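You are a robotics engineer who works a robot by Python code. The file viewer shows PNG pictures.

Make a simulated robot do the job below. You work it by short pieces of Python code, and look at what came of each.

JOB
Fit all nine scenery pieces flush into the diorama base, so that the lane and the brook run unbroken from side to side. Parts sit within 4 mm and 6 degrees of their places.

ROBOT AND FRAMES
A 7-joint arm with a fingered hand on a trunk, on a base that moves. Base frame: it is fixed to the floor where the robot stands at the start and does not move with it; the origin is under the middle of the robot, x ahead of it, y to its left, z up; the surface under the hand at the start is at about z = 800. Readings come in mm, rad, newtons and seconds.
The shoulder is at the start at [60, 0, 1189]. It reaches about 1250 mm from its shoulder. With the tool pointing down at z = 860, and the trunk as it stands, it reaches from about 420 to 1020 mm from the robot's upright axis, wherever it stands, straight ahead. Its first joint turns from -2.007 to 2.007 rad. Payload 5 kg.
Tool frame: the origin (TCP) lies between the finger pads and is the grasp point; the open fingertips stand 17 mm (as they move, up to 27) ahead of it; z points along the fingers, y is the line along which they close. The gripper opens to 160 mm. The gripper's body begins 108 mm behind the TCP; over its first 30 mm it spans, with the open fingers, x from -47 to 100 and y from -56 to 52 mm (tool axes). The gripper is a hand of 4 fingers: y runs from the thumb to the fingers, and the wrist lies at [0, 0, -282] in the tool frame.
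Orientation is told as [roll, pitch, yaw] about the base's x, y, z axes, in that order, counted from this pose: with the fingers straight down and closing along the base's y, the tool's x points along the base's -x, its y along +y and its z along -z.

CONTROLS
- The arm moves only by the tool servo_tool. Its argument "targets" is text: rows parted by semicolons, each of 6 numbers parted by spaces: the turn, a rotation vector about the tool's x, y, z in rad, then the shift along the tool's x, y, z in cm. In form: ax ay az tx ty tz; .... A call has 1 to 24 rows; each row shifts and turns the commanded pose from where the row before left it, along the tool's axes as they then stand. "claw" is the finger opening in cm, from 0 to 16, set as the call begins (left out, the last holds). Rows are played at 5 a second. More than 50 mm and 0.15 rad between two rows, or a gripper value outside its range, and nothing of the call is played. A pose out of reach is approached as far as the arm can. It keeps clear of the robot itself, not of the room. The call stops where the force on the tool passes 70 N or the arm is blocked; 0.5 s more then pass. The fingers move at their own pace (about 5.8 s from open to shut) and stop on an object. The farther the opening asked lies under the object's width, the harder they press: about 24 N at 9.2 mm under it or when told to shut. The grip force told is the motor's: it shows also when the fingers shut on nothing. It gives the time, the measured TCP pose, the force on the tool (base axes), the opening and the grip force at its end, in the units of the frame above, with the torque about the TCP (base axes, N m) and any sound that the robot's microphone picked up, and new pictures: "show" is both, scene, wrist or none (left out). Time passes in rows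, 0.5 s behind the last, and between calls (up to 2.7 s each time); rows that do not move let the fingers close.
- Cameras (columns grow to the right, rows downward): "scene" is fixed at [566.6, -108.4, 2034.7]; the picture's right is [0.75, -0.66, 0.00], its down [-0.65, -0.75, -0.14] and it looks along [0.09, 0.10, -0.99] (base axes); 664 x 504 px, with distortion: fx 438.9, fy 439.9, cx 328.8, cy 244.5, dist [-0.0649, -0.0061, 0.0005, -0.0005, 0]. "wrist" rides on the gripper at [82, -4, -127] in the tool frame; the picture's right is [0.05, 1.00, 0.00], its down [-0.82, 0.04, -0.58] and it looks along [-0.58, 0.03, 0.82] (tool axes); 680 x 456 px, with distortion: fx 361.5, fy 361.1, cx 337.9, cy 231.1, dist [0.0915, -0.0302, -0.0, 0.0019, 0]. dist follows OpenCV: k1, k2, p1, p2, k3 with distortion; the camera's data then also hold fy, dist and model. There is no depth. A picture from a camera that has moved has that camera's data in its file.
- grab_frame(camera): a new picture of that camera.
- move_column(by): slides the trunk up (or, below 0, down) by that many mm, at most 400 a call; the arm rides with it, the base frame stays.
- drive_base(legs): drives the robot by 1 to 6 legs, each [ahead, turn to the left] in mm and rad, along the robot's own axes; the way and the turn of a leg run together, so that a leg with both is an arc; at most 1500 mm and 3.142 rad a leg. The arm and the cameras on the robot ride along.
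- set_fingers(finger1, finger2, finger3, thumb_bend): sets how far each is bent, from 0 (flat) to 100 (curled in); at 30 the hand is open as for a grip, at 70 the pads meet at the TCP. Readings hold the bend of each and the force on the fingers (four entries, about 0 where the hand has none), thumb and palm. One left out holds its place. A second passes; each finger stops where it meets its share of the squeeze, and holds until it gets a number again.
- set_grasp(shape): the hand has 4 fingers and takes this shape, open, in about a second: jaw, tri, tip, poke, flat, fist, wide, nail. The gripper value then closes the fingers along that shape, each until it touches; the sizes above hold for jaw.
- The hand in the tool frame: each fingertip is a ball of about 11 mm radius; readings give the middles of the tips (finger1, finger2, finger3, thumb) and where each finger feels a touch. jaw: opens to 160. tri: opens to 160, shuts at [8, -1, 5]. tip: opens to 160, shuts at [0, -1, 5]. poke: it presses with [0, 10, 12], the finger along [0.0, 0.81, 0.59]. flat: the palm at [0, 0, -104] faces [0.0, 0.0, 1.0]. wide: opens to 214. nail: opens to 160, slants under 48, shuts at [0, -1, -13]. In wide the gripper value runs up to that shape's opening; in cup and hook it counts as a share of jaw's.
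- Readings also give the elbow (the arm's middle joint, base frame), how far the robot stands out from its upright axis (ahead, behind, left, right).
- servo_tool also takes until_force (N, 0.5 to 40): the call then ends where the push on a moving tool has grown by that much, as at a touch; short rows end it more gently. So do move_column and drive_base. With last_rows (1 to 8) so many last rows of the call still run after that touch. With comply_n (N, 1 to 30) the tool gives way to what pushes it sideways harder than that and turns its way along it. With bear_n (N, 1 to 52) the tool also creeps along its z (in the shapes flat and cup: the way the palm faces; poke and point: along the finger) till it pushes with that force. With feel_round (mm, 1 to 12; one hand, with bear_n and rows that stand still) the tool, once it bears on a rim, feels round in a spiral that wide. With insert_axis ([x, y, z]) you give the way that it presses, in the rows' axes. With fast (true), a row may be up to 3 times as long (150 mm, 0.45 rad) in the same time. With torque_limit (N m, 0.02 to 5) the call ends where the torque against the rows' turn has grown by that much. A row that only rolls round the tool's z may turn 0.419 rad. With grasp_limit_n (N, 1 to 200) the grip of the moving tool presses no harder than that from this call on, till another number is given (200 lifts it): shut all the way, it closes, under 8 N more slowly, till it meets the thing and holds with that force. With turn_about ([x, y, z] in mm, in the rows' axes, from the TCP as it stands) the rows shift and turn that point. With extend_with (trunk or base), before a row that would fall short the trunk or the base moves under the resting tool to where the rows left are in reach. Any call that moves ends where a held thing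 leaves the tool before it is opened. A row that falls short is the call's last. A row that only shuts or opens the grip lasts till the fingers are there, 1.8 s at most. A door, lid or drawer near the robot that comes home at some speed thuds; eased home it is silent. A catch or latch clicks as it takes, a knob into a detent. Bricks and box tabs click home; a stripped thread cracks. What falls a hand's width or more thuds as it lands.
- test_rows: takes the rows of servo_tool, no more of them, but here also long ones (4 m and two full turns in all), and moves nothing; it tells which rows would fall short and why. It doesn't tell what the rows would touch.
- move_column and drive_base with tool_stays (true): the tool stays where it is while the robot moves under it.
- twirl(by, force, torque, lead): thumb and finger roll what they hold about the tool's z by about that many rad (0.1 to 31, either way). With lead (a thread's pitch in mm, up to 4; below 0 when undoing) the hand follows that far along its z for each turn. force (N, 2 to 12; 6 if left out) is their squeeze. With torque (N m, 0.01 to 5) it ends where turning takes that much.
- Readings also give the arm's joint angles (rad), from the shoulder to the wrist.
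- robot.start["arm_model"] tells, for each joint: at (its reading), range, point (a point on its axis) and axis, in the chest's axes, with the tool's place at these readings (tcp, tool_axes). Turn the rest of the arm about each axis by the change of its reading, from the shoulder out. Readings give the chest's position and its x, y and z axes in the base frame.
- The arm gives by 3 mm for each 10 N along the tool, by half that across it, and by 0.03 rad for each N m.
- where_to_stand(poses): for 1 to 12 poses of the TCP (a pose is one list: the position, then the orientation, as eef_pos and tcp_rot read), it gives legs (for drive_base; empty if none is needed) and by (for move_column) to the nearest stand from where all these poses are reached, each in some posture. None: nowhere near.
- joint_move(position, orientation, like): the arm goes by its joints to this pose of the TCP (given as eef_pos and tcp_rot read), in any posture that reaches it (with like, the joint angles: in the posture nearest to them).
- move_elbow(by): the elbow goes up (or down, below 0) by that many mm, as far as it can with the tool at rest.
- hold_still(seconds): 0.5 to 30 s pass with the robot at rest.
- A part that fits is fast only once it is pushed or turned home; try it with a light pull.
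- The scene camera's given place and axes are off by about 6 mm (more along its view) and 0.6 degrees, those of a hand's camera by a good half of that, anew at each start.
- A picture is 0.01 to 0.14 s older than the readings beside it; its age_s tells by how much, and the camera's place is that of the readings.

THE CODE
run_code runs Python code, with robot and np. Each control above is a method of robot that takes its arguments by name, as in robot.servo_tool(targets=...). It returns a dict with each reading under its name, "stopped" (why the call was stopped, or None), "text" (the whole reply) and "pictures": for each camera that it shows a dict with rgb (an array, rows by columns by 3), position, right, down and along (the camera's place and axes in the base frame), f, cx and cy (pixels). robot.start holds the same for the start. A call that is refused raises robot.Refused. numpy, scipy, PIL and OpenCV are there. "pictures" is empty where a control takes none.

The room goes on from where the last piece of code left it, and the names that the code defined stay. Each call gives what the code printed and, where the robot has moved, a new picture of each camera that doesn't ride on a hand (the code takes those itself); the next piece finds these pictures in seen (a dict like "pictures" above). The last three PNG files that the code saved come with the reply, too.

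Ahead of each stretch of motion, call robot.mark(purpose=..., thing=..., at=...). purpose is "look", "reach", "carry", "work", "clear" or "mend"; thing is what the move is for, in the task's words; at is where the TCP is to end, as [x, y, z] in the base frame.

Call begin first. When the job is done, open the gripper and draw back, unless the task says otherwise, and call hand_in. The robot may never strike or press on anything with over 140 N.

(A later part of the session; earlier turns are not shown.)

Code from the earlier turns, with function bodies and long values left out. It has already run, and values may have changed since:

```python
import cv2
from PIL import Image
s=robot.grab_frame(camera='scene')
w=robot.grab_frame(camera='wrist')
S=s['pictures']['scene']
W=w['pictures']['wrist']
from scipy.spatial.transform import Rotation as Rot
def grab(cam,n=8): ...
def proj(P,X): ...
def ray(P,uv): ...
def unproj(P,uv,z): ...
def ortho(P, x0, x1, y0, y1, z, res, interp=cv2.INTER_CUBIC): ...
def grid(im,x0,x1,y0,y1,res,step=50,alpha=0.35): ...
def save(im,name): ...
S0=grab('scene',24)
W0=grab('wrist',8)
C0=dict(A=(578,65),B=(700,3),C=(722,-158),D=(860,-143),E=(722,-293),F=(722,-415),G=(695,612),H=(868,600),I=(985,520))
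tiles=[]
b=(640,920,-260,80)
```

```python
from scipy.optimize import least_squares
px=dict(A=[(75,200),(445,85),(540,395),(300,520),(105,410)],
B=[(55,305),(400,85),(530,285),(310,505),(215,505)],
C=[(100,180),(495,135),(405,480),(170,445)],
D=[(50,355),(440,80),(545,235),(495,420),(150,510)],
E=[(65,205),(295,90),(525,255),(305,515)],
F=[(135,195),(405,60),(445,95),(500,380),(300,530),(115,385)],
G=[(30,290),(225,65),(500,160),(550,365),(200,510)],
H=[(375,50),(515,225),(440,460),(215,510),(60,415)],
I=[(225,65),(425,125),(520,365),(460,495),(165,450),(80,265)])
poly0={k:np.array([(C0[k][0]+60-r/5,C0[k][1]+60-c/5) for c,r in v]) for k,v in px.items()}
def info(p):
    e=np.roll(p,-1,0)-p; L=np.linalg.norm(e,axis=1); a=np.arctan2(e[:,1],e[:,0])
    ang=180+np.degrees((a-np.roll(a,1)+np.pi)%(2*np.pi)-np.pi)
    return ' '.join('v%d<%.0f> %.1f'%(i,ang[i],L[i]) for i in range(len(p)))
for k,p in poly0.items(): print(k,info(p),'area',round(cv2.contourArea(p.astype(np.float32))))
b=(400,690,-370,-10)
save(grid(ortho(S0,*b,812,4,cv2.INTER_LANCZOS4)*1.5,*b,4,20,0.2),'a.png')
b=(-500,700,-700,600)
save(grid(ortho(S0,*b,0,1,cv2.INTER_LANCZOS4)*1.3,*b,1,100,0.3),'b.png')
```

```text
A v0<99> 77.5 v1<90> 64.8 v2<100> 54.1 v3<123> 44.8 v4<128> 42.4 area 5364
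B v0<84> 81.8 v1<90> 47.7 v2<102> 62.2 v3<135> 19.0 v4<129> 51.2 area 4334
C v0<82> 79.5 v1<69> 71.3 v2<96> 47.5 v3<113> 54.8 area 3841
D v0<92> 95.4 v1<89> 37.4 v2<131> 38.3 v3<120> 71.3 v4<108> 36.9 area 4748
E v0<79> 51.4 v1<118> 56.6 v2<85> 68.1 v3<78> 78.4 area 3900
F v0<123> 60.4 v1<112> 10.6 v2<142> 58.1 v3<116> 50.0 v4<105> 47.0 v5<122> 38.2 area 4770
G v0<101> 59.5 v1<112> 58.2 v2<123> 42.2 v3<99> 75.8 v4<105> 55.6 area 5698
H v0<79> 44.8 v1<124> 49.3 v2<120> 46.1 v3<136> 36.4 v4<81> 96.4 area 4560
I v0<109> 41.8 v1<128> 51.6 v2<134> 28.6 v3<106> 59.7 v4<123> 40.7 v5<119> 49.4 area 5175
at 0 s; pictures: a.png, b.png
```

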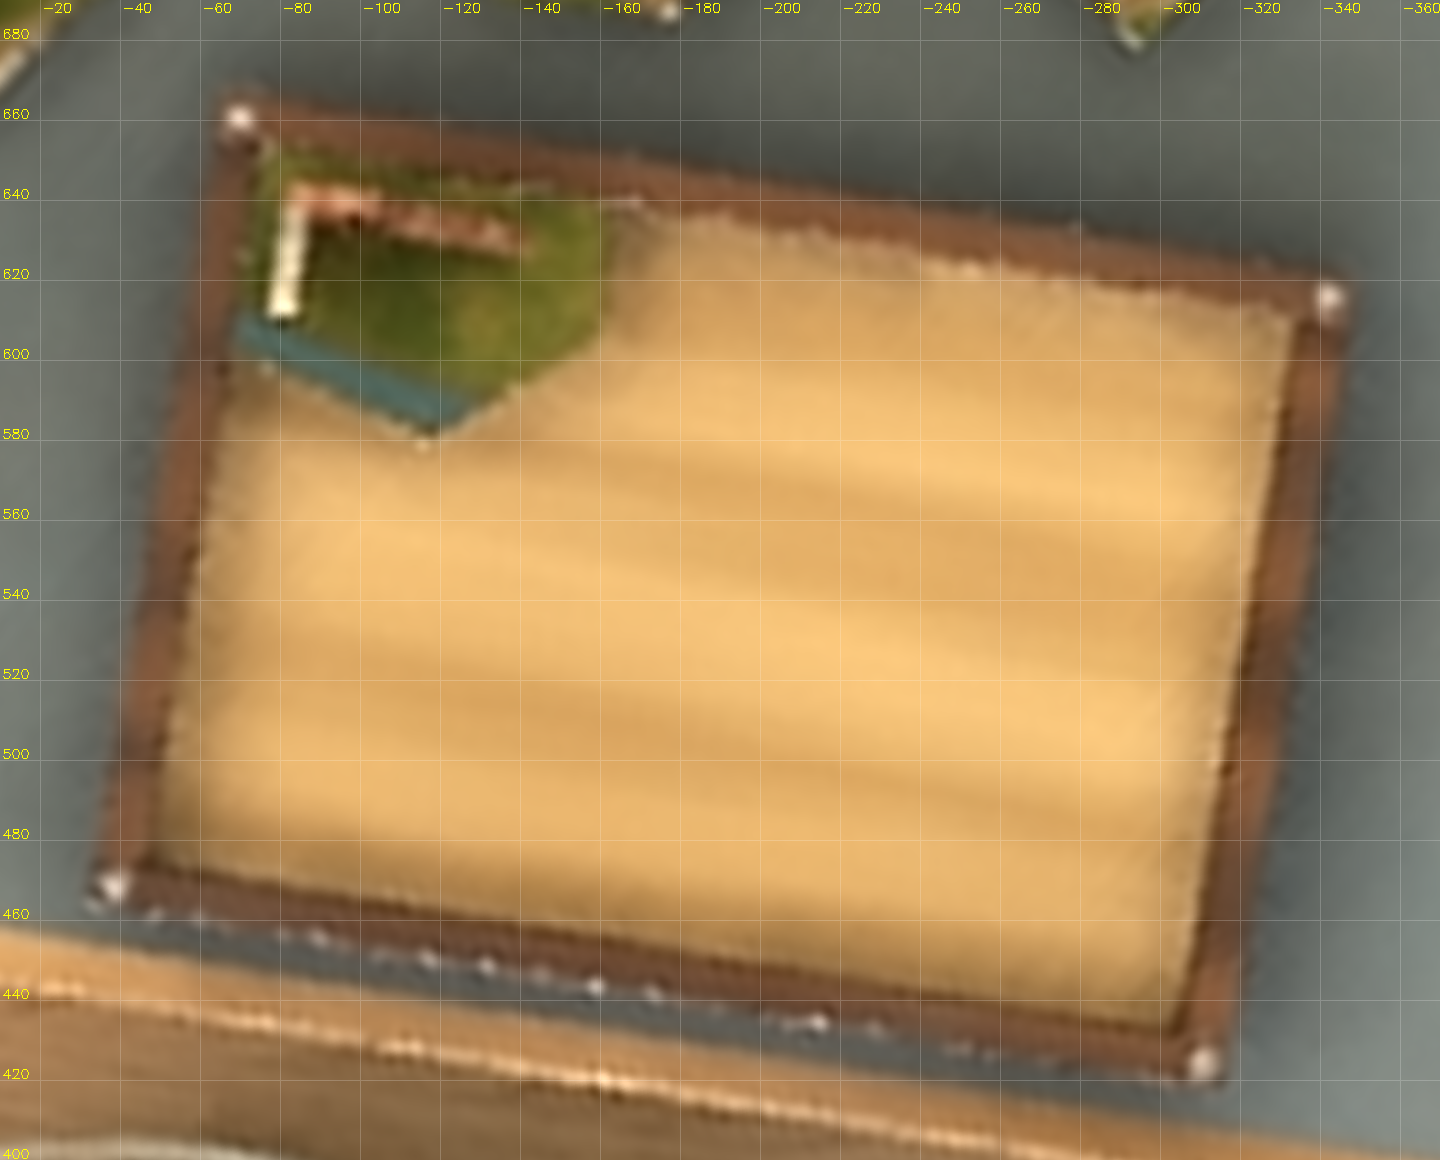

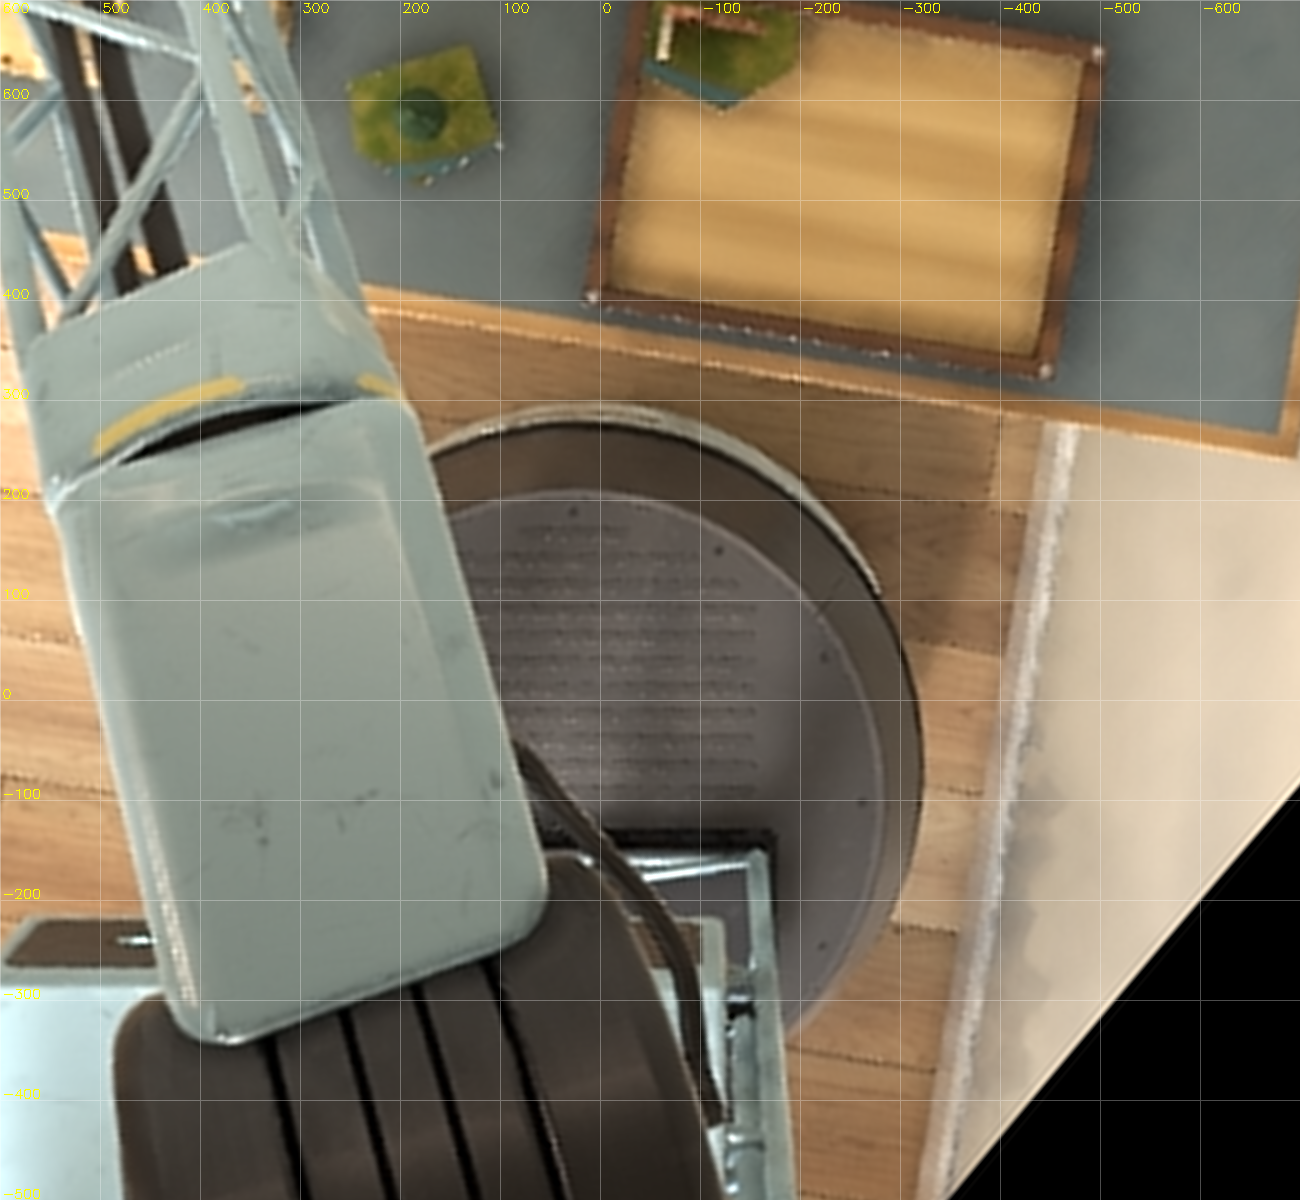

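```python
def R2(a): return np.array([[np.cos(a),-np.sin(a)],[np.sin(a),np.cos(a)]])
def rigid(a,b,w=None):
    w=np.ones(len(a)) if w is None else np.asarray(w,float)
    ma=w@a/w.sum(); mb=w@b/w.sum(); A=a-ma;B=b-mb
    th=np.arctan2((w*(A[:,0]*B[:,1]-A[:,1]*B[:,0])).sum(),(w*(A*B).sum(1)).sum())
    return th,mb-R2(th)@ma
TO=np.array([654.,-75.]); TA=np.radians(-9.4)
def uv2w(uv): uv=np.asarray(uv,float); return TO+np.stack([-uv[...,1],-uv[...,0]],-1)@R2(TA).T
N=dict(o=(0,0),t1=(90,0),t2=(186,0),tr=(264,0),r1=(264,65),r2=(264,144),br=(264,182),b2=(168,182),b1=(83,182),bl=(0,182),l2=(0,132),l1=(0,52),
 a=(92,34),b=(52,64),c=(133,62),d=(178,43),e=(210,73),f=(197,119),g=(172,140),h=(128,101),i=(75,126),j=(66,118))
topo=dict(A=['t2','tr','r1','e','d'],B=['b1','bl','l2','j','i'],C=['r1','r2','f','e'],D=['br','b2','g','f','r2'],E=['l1','b','j','l2'],
 F=['h','i','j','b','a','c'],G=['i','h','g','b2','b1'],H=['t2','d','c','a','t1'],I=['d','e','f','g','h','c'],X=['o','t1','a','b','l1'])
T0={}
b=(400,690,-370,-10); res=4
im=ortho(S0,*b,812,res)*1.5
xs=b[1]-np.arange(im.shape[0])/res; ys=b[3]-np.arange(im.shape[1])/res
XY=np.stack(np.meshgrid(xs,ys,indexing='ij'),-1)
for k,p in poly0.items():
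    q=uv2w([N[n] for n in topo[k]]); th,t=rigid(p,q); T0[k]=(th,t)
    pp=p@R2(th).T+t
    print(k,'turn',round(np.degrees(th),1),'to',(R2(th)@p.mean(0)+t).round(),'res',np.linalg.norm(pp-q,axis=1).round(1))
    m=np.zeros(im.shape[:2],np.uint8); cv2.fillPoly(m,[np.int32(np.c_[(b[3]-pp[:,1])*res,(b[1]-pp[:,0])*res])],1)
    src=(XY-t)@R2(th); uv=proj(S0,np.dstack([src,np.full(src.shape[:2],808.)])).astype(np.float32)
    w=cv2.remap(S0['rgb'],uv[...,0],uv[...,1],cv2.INTER_CUBIC)*(1.6 if k<'G' else 1.1)
    im[m>0]=w[m>0]
save(grid(im,*b,res,50,0.15),'a.png')
```

```text
A turn -26.6 to [ 582. -287.] res [0.1 0.6 0.8 1.5 1.7]
B turn 138.1 to [501. -95.] res [2.1 2.3 0.8 4.6 3.9]
C turn -105.8 to [ 517. -289.] res [0.1 0.4 0.5 0.4]
D turn 134.8 to [ 468. -260.] res [1.  1.8 4.  1.9 1.4]
E turn -48.0 to [559. -89.] res [1.2 1.  0.5 0.8]
F turn 171.4 to [ 556. -151.] res [1.6 1.6 2.4 2.1 1.9 2. ]
G turn -32.9 to [ 489. -175.] res [0.9 0.3 1.  4.1 5.3]
H turn -58.9 to [ 604. -204.] res [0.7 0.8 1.3 3.1 1.3]
I turn -40.8 to [ 538. -228.] res [1.7 3.5 4.4 2.  0.3 1.6]
at 0 s; pictures: a.png
```

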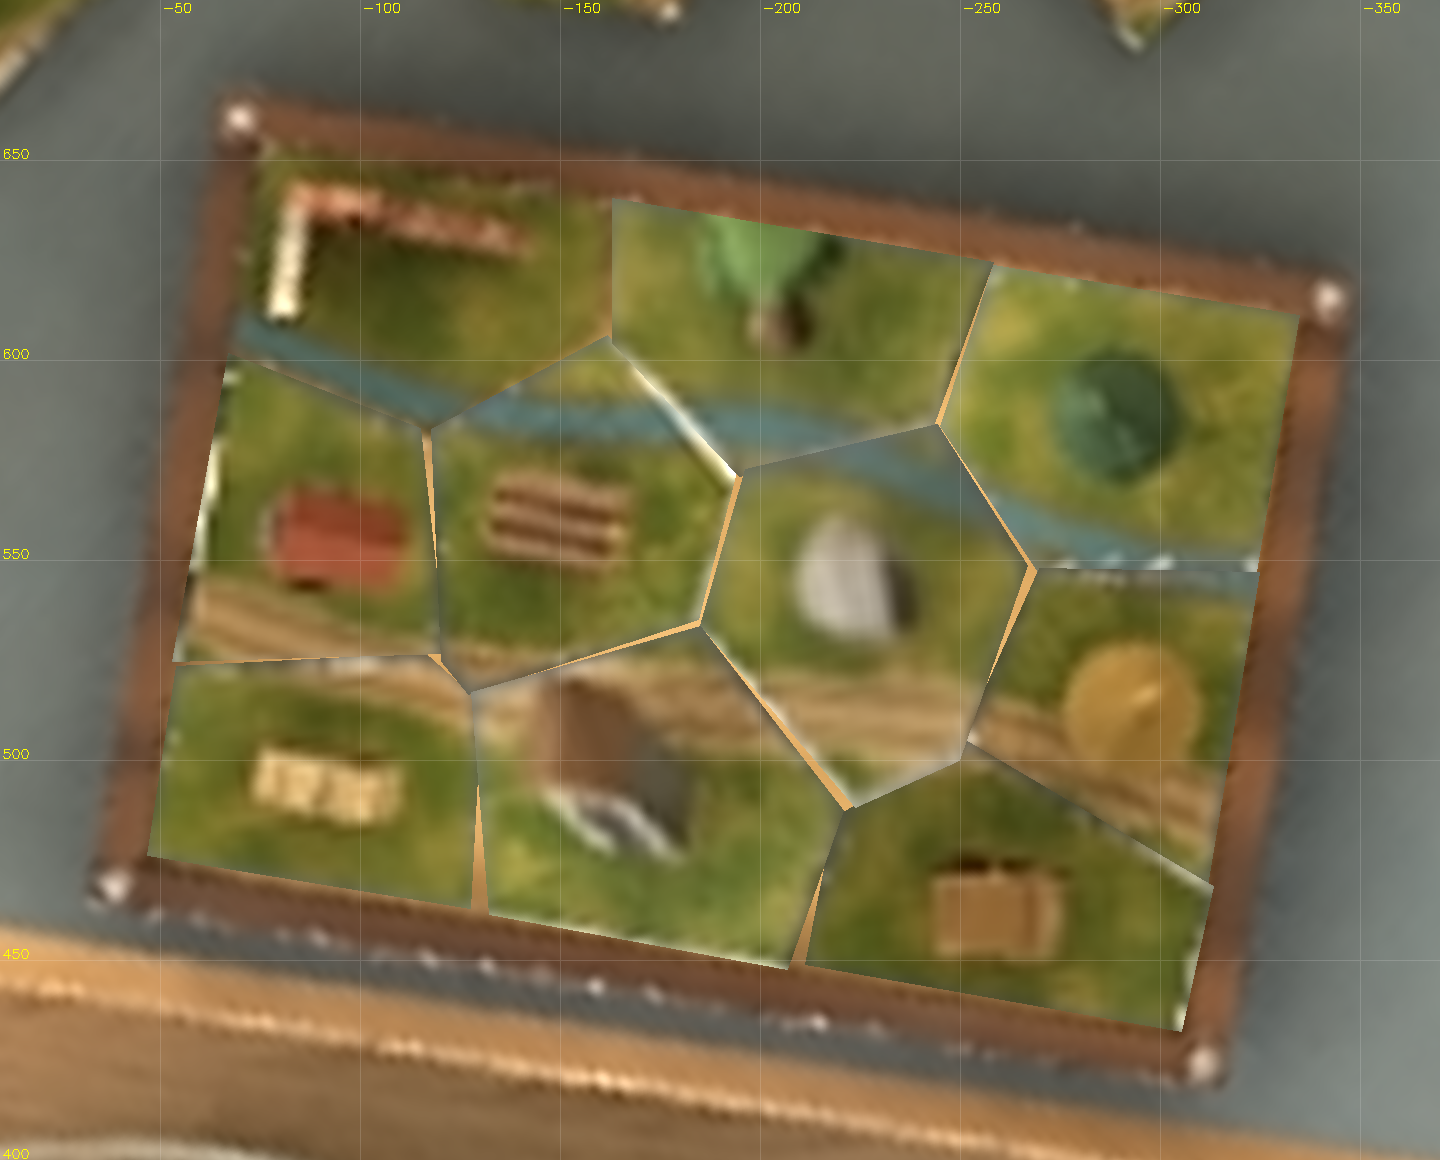

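```python
from scipy.spatial.transform import Slerp
from scipy.interpolate import CubicSpline, BSpline
R0=np.diag([-1.,1,-1])
def Rtool(rpy): return Rot.from_euler('xyz',rpy).as_matrix()@R0
def Ryaw(deg): return Rtool([0,0,np.radians(deg)])
cmd=dict(p=np.array([724.1,108.2,1111.1]),yaw=0.0)
last=robot.start; LOG=[]
def plan(pts,yaw,p0=None,y0=None,step=42,dyaw=8.2,turn=(0,1),nmin=2,ease=0.35):
    # smooth B-spline path by control points; the yaw changes over the share 'turn' of the time
    p0=cmd['p'] if p0 is None else np.array(p0,float); y0=cmd['yaw'] if y0 is None else y0
    P=np.array([p0]+[np.array(p,float) for p in pts]); k=min(2,len(P)-1)
    kn=np.r_[[0]*k,np.linspace(0,1,len(P)-k+1),[1]*k]; C=BSpline(kn,P,k)(np.linspace(0,1,600))
    s=np.r_[0,np.cumsum(np.linalg.norm(np.diff(C,axis=0),axis=1))]+np.arange(600)*1e-12
    def prof(t,a):
        t=np.clip(t,0,1)
        if a<=0: return t
        return np.where(t<a,t*t/(2*a),np.where(t>1-a,1-a-(1-t)**2/(2*a),t-a/2))/(1-a)
    for n in range(nmin,200):
        t=np.linspace(0,1,n+1); ss=prof(t,ease)*s[-1]
        Q=np.stack([np.interp(ss,s,C[:,i]) for i in range(3)],1)
        Y=y0+(yaw-y0)*prof((t-turn[0])/(turn[1]-turn[0]),0.1)
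        if np.linalg.norm(np.diff(Q,axis=0),axis=1).max()<=step and np.abs(np.diff(Y)).max()<=dyaw: break
    return Q,Y
def rows_of(Q,Y):
    out=[]
    for i in range(1,len(Q)):
        d=Ryaw(Y[i-1]).T@(Q[i]-Q[i-1])/10
        out.append('0 0 %.6f %.5f %.5f %.5f'%(-np.radians(Y[i]-Y[i-1]),*d))
    return out
def brief(r):
    print('t',r['clock'],'stop',r['stopped'],'pos',r['eef_pos'],'rot',np.degrees(r['tcp_rot']).round(2),'| cmd',cmd['p'].round(1),round(cmd['yaw'],2),'| F',r['force'],'T',r['ft_torque'],'w',r['grip_width'],'ff',r['finger_force'])
def run(Q,Y,**kw):
    global last
    rows=rows_of(Q,Y); n=len(rows); parts=int(np.ceil(n/24)); i=0
    for j in range(parts):
        m=int(np.ceil((n-i)/(parts-j)))
        r=robot.servo_tool(targets='; '.join(rows[i:i+m]),**kw); i+=m; last=r
        cmd['p']=Q[i].copy(); cmd['yaw']=float(Y[i]); LOG.append((cmd['p'].copy(),cmd['yaw'],r)); brief(r)
        if r['stopped']: print(r['text']); break
    return r
def go(pts,yaw=None,step=42,dyaw=8.2,turn=(0,1),nmin=2,ease=0.35,**kw):
    Q,Y=plan(pts,cmd['yaw'] if yaw is None else yaw,step=step,dyaw=dyaw,turn=turn,nmin=nmin,ease=ease); return run(Q,Y,**kw)
V={}
def snap(name,n=6):
    P=grab('wrist',n); P['eef']=np.array(last['eef_pos']); P['rot']=np.array(last['tcp_rot']); P['cmd']=(cmd['p'].copy(),cmd['yaw']); P['tips']=np.array(last['fingertips']); V[name]=P; return P
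W0.update(eef=np.array(last['eef_pos']),rot=np.array(last['tcp_rot']),cmd=(cmd['p'].copy(),0.)); V['start']=W0
def show(P,name,sc=2.5,gain=1.3,box=None):
    im=P['rgb'] if box is None else P['rgb'][box[2]:box[3],box[0]:box[1]]
    save(cv2.resize(im,None,fx=sc,fy=sc,interpolation=cv2.INTER_CUBIC)*gain,name)
def test(seq):
    Q=np.array([cmd['p']]+[s[0] for s in seq],float); Y=np.array([cmd['yaw']]+[s[1] for s in seq],float)
    print(robot.test_rows(targets='; '.join(rows_of(Q,Y)))['text'])
test([((725,-293,905),-51.4),((725,-293,828),-51.4),((725,-293,900),-51.4),((556,-93,900),-99.4),((556,-93,830),-99.4),((556,-93,900),-99.4),((720,-415,900),-90.8),((720,-415,825),-90.8),((720,-415,900),-90.8),((640,-280,900),0),((556,-151,900),80.6),((556,-151,825),80.6)])
print(robot.where_to_stand(poses=[[985,520,825,0,0,-1.0],[985,520,920,0,0,-1.0],[865,600,840,0,0,-0.7],[538,-228,830,0,0,-1.73],[489,-175,840,0,0,-1.73]])['text'])
```

```text
every row is in reach
fingertips at the last pose, as now bent (base frame): [[462.0, -166.0, 818.0], [467.0, -136.0, 818.0], [472.0, -106.0, 818.0], [647.0, -166.0, 821.0]]
legs: [[0.0, 0.785], [318.2, 0.0], [0.0, -0.785]]
by: 0.0
at 0 s; pictures: scene
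```

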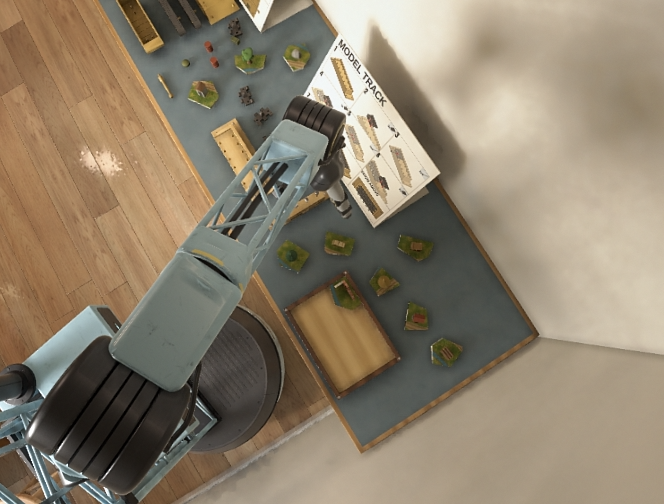

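```python
robot.mark(purpose='reach',thing='scenery piece with the red-roofed house',at=[727,-295,828])
last=robot.set_grasp(shape='tip'); print(last['fingertips'])
r=go([(726,-250,1040),(727,-295,905)],-51,claw=6.0)
print(r['text'])
P=snap('E_h'); show(P,'a.png')
b=(660,800,-470,-230); save(grid(ortho(P,*b,808,6)*1.4,*b,6,20,0.2),'b.png')
```

```text
[[30.7, 123.3, -13.9], [0.3, 89.7, 7.0], [-30.7, 123.6, -13.8], [-0.2, -92.6, 4.5]]
t 5.2 stop None pos [728.1, -294.4, 902.2] rot [  0.17   0.   -50.88] | cmd [ 727. -295.  905.] -51.0 | F [-0.1, 0.0, 0.2] T [0.0, 0.0, 0.0] w 60.3 ff 0.0
clock: 5.2
eef_pos: [728.1, -294.4, 902.2]
tcp_rot: [0.003, 0.0, -0.888]
force: [-0.1, 0.0, 0.2]
ft_torque: [0.0, 0.0, 0.0]
grip_width: 60.3
finger_force: 0.0
shape: tip
bend: [2.0, 55.0, 2.0, 55.0]
finger forces: [0.1, 0.1, 0.0, 0.1, 0.0, 0.1]
fingertips: [[29.9, 123.4, -12.7], [-0.8, 40.5, 6.0], [-30.6, 123.2, -12.6], [-0.6, -42.8, 4.4]]
joint angles: [0.578, 0.826, 0.236, 1.606, -0.255, 0.742, -0.909]
elbow: [396.5, -208.3, 1497.8]
joints allow a turn about the tool's z of: [4.887, -2.618]
trunk travel left (down, up): [-544.0, 446.0]
robot x, y, heading: [-2.6, 0.8, -0.002]
stands out: [861.0, 310.0, 350.0, 363.0]
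chest position: [0.2, -0.7, 1189.1]
chest axes: [[1.0, 0.0, -0.0002], [0.0, 1.0, 0.0001], [0.0002, -0.0001, 1.0]]
at 5 s; pictures: scene, a.png, b.png
```

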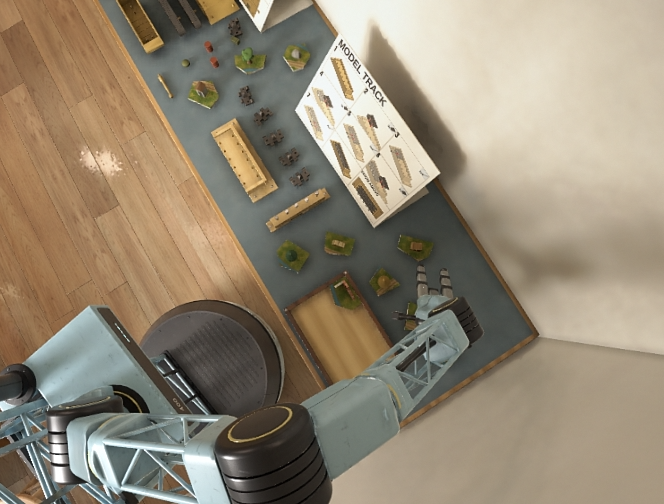

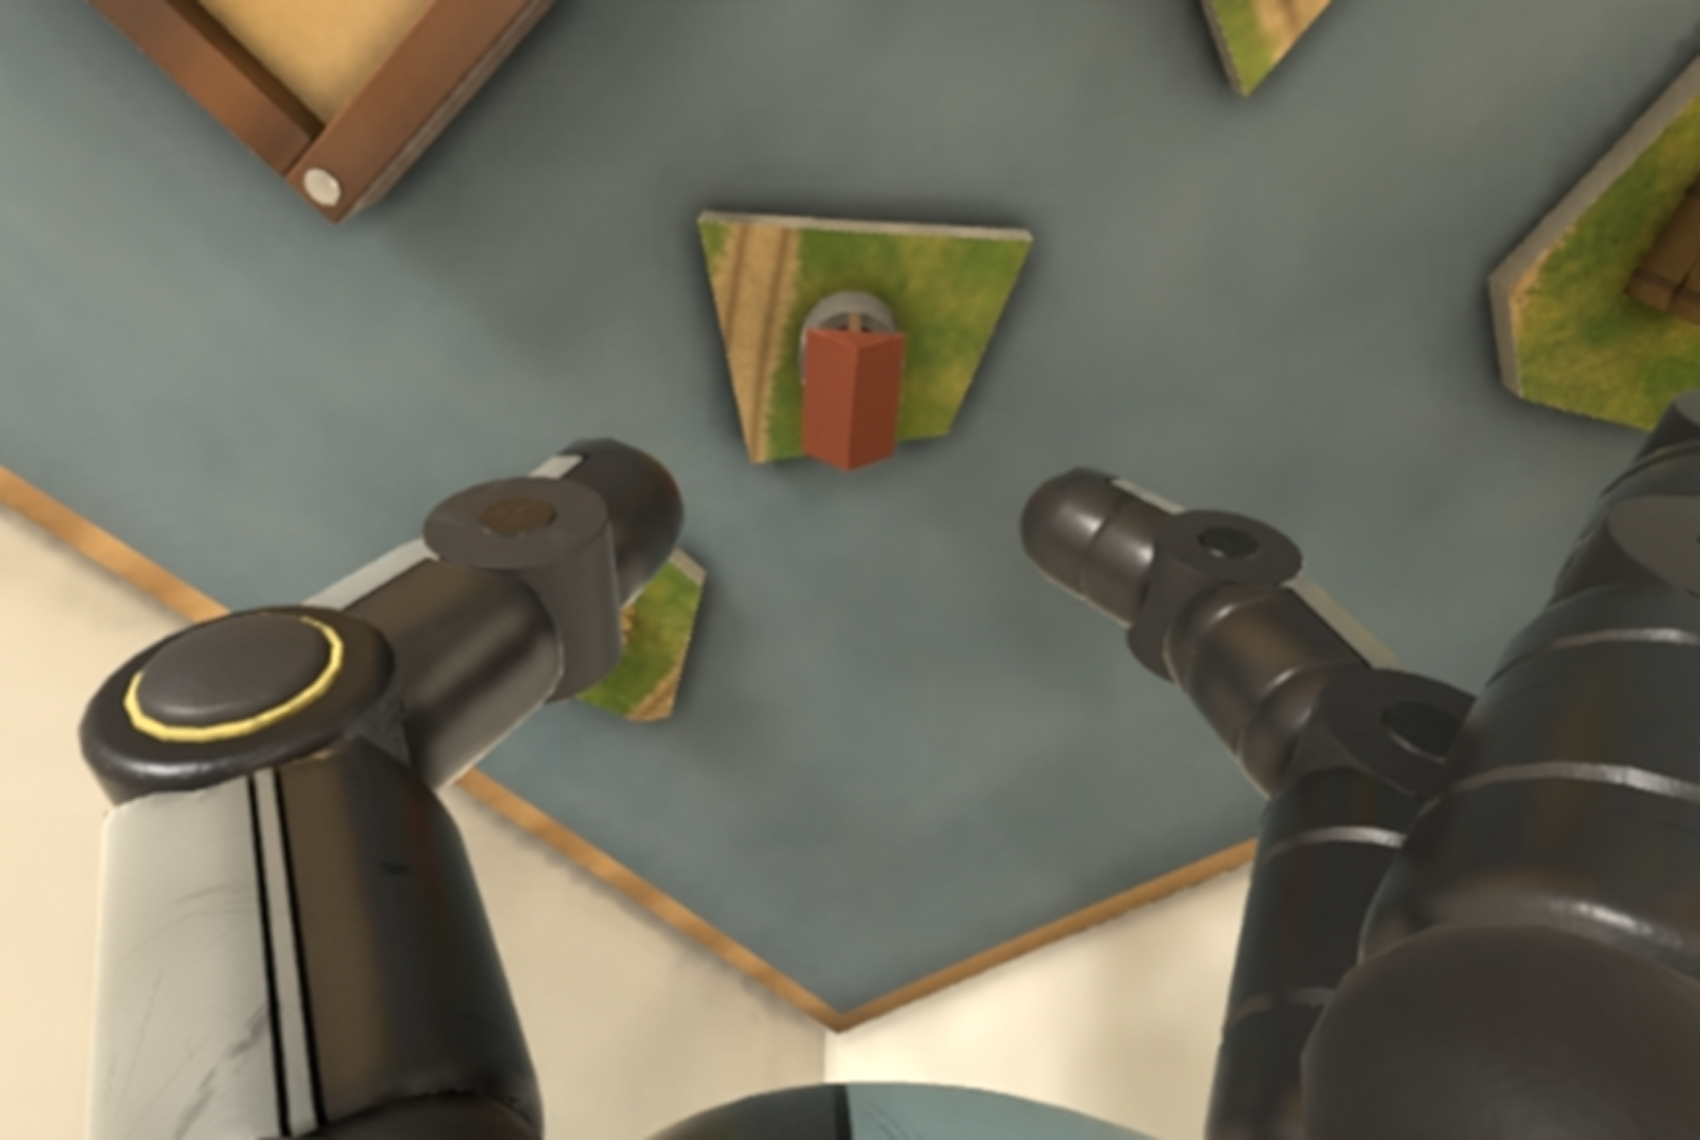

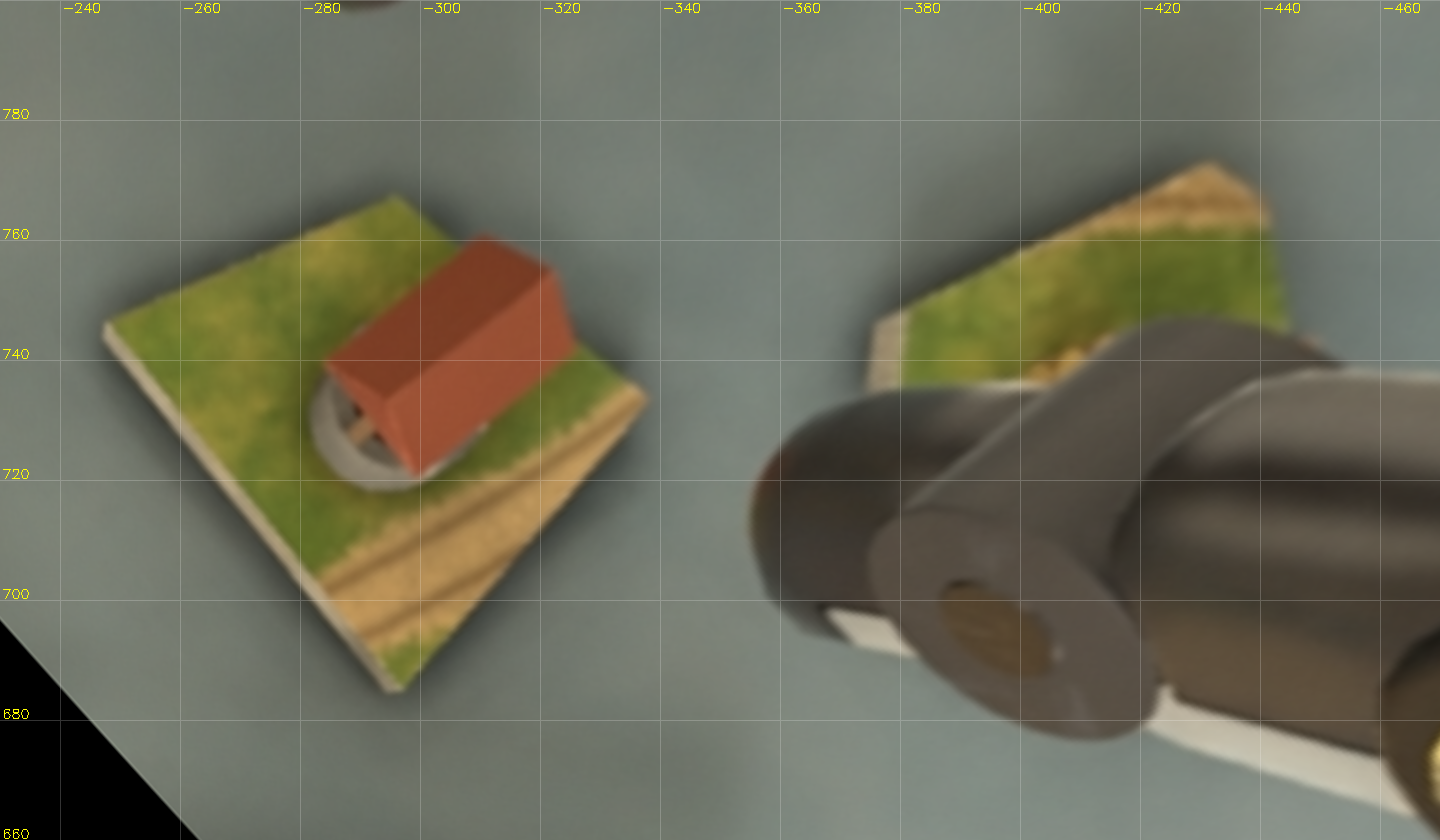

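```python
def camR(P):
    M=np.c_[P['right'],P['down'],P['along']]; u,s,vt=np.linalg.svd(M); return u@vt
Rt=Rtool(robot.start['tcp_rot']); MR=Rt.T@camR(W0); Mp=Rt.T@(W0['position']-robot.start['eef_pos']); print(Mp,MR.round(4))
def tcp_of(P):
    R=camR(P)@MR.T; return P['position']-R@Mp,R
P=V['E_h']; p,R=tcp_of(P); print(p,np.degrees(Rot.from_matrix(R@R0).as_euler('xyz')))
def tri(obs):
    A=np.zeros((3,3));bb=np.zeros(3);L=[]
    for P,uv in obs:
        d=ray(P,uv)[0]; d/=np.linalg.norm(d); M=np.eye(3)-np.outer(d,d); A+=M; bb+=M@P['position']; L.append((M,P['position']))
    X=np.linalg.solve(A,bb); return X.round(1),[round(float(np.linalg.norm(M@(X-c))),1) for M,c in L]
def U(u,v,sc=2.5,o=(0,0)): return ((u+.5)/sc-.5+o[0],(v+.5)/sc-.5+o[1])
for n,uv,x in [('f dip',(1228,540),12),('f pip',(1440,730),13),('t dip',(518,515),13),('t pip',(232,675),18),('ftip',(1080,528),0),('ttip',(610,510),0)]:
    d=R.T@ray(P,U(*uv))[0]; print(n,(Mp+d*(x-Mp[0])/d[0]).round(1))
print('C v1',tri([(W0,U(119,154,2)),(P,U(1248,93))]))
print('D v3',tri([(W0,U(203,300,2)),(P,U(1508,287))]))
print('E v0 bottom',tri([(W0,U(22,118,2)),(P,U(1027,230))]))
S1=grab('scene',16)
print('screw',tri([(S0,proj(S0,[615.7,-342,812])),(P,U(322,187))]))
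show(P,'a.png',8,1.5,(260,430,70,200))
show(W0,'b.png',6,1.5,(0,300,0,200))
```

```text
[  81.04443757   -3.64426768 -127.86988876] [[ 0.0518 -0.8174 -0.5737]
 [ 0.9987  0.0434  0.0284]
 [ 0.0017 -0.5744  0.8185]]
[ 728.05271039 -293.89801852  903.29615844] [  0.2630714   -0.10445763 -50.89116787]
f dip [ 12.   55.3 -15.4]
f pip [ 13.   63.9 -54.4]
t dip [ 13.  -46.  -18.8]
t pip [ 18.  -60.5 -58.9]
ftip [ 0.  40.9  6. ]
ttip [  0.  -39.7   5. ]
C v1 (array([ 760.3, -196.9,  800.1]), [0.6, 0.6])
D v3 (array([ 843.2, -180.1,  801.3]), [0.9, 0.9])
E v0 bottom (array([ 748.5, -248.1,  789.7]), [1.1, 1.1])
screw (array([ 618.1, -344.1,  812. ]), [3.2, 3.2])
at 5 s; pictures: a.png, b.png
```

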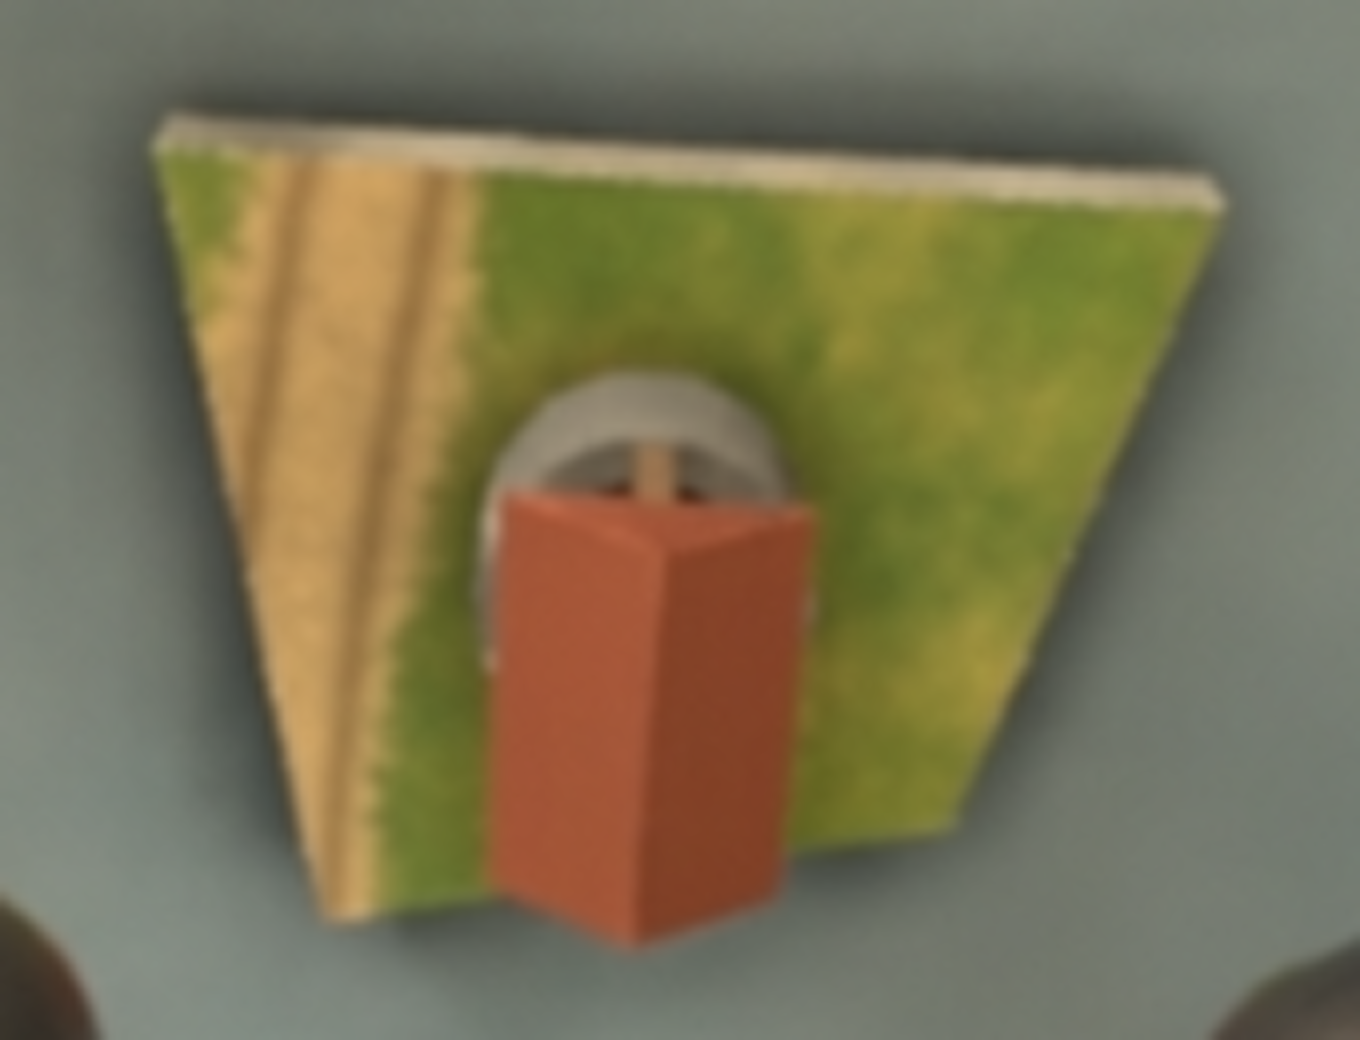

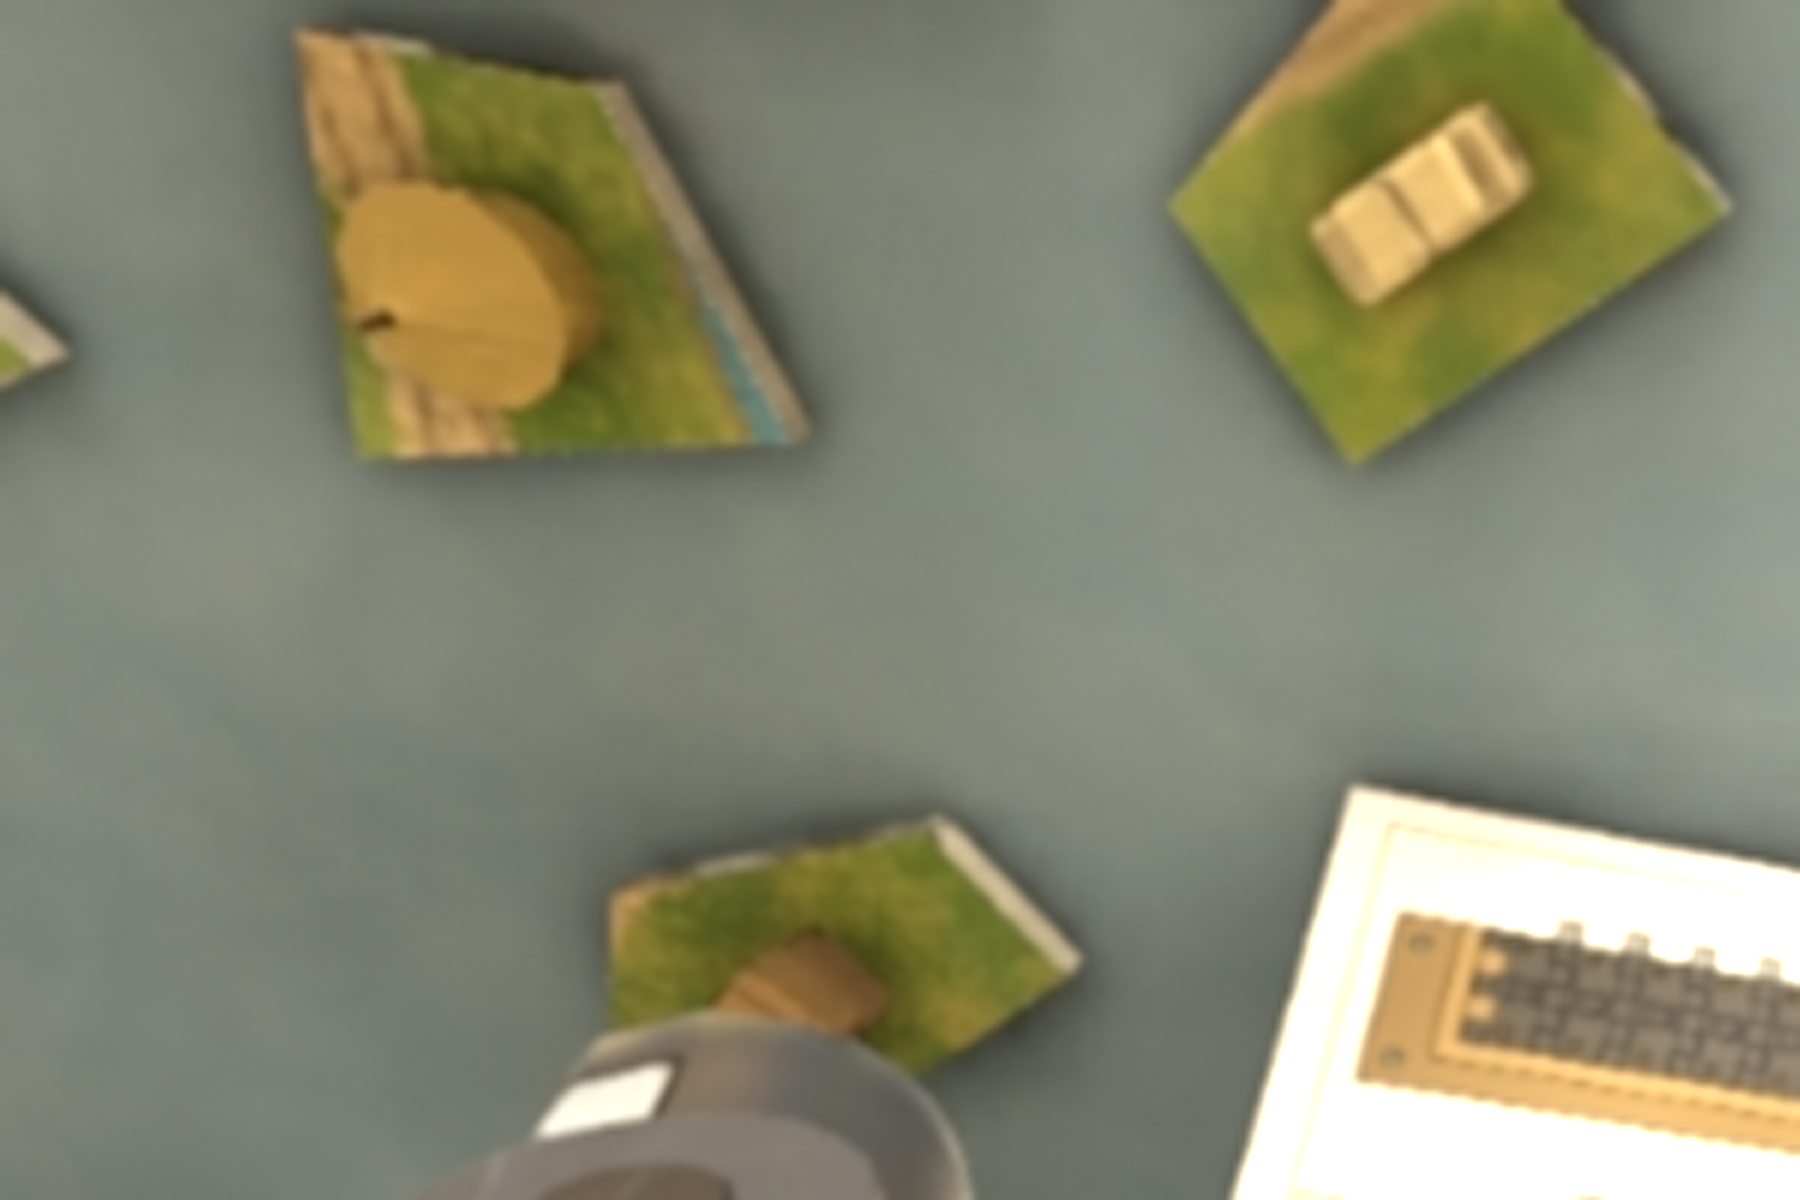

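```python
o=(260,70)
def totool(X,p=None,R=None):
    p=cmd['p'] if p is None else p; R=Ryaw(cmd['yaw']) if R is None else R
    return (np.asarray(X)-p)@R
print('front bottom',totool(unproj(P,U(655,368,8,o),801)).round(1))
for z in (812,816,820,824): print(z,'front top',totool(unproj(P,U(655,440,8,o),z)).round(1),'sides',totool(unproj(P,[U(475,600,8,o),U(817,615,8,o)],z)).round(1).tolist())
for z in (826,830,834,838,842): print(z,'eaves',totool(unproj(P,[U(505,492,8,o),U(820,508,8,o),U(490,892,8,o),U(783,900,8,o)],z))[:,:2].round(1).tolist(),'ridge',totool(unproj(P,[U(665,550,8,o),U(638,950,8,o)],z))[:,:2].round(1).tolist())
Ep=unproj(P,[U(1228,210,8,o),U(952,828,8,o),U(332,925,8,o),U(152,148,8,o)],801)[:,:2]
m=cv2.moments(Ep.astype(np.float32)); cen=np.array([m['m10'],m['m01']])/m['m00']; print(info(Ep),cen,totool([*cen,801]))
for i in range(3):
    g=robot.grab_frame(camera='wrist'); print(g['pictures']['wrist']['position'],g['pictures']['wrist']['along'])
print(g['text'])
```

```text
front bottom [[  8.8   3.9 104. ]]
812 front top [[ 6.9  3.9 93. ]] sides [[-6.5, -9.5, 93.0], [-6.3, 17.5, 93.0]]
816 front top [[ 8.3  3.8 89. ]] sides [[-4.9, -9.4, 89.0], [-4.7, 17.1, 89.0]]
820 front top [[ 9.6  3.6 85. ]] sides [[-3.3, -9.3, 85.0], [-3.1, 16.8, 85.0]]
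824 front top [[11.   3.5 81. ]] sides [[-1.6, -9.2, 81.0], [-1.5, 16.4, 81.0]]
826 eaves [[7.4, -7.1], [7.3, 15.7], [-24.7, -7.4], [-24.3, 15.7]] ridge [[3.7, 4.7], [-29.3, 4.6]]
830 eaves [[8.8, -7.1], [8.8, 15.3], [-22.7, -7.3], [-22.2, 15.4]] ridge [[5.2, 4.5], [-27.1, 4.4]]
834 eaves [[10.2, -7.0], [10.2, 14.9], [-20.6, -7.2], [-20.1, 15.0]] ridge [[6.7, 4.4], [-25.0, 4.3]]
838 eaves [[11.7, -6.9], [11.7, 14.6], [-18.5, -7.1], [-18.1, 14.7]] ridge [[8.2, 4.2], [-22.8, 4.1]]
842 eaves [[13.1, -6.8], [13.1, 14.2], [-16.5, -7.0], [-16.0, 14.3]] ridge [[9.7, 4.1], [-20.6, 4.0]]
v0<75> 54.1 v1<118> 55.4 v2<89> 66.0 v3<78> 81.5 [ 733.01049942 -295.96967463] [ -4.53610857   4.06079933 104.        ]
[ 673.5 -233.5 1031. ] [ 0.3878 -0.4261 -0.8174]
[ 673.5 -233.5 1031. ] [ 0.3878 -0.4261 -0.8174]
[ 673.5 -233.5 1031. ] [ 0.3878 -0.4261 -0.8174]
taken
at 5 s; pictures: none, as the robot has not moved
```

```python
def toolcam(P,Mp_,MR_):
    Q=dict(P); Q['position']=np.array(Mp_); Q['right'],Q['down'],Q['along']=MR_.T; return Q
def sphere_outline(Q,c,r):
    d=c-Q['position']; L=np.linalg.norm(d); d=d/L; a=np.cross(d,[1,0,0]); a/=np.linalg.norm(a); b_=np.cross(d,a)
    t=np.linspace(0,2*np.pi,60); s=r/L
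    return proj(Q,Q['position']+100*(d*np.sqrt(1-s*s)+s*(np.cos(t)[:,None]*a+np.sin(t)[:,None]*b_)))
ims=[]
for PP,tips in ((W0,[(0,90.3,6.5),(0,-93,4.2)]),(V['E_h'],[(0,40.8,6),(0,-43,4.2)])):
    Q=toolcam(PP,[81.7,-3.9,-127.3],MR); row=[]
    for c,r in zip(tips,(11,13)):
        uv=sphere_outline(Q,np.array(c,float),r); c0=np.int32(uv.mean(0))-55
        im=np.clip(cv2.resize(PP['rgb'][c0[1]:c0[1]+110,c0[0]:c0[0]+110],None,fx=7,fy=7,interpolation=cv2.INTER_CUBIC)*1.8,0,255).astype(np.uint8)
        for q in (uv-c0+.5)*7-.5: cv2.circle(im,tuple(np.int32(q)),2,(255,0,0),-1)
        row.append(im)
    ims.append(np.hstack(row[::-1]))
save(np.vstack(ims),'a.png')
```

```text
at 5 s; pictures: a.png
```

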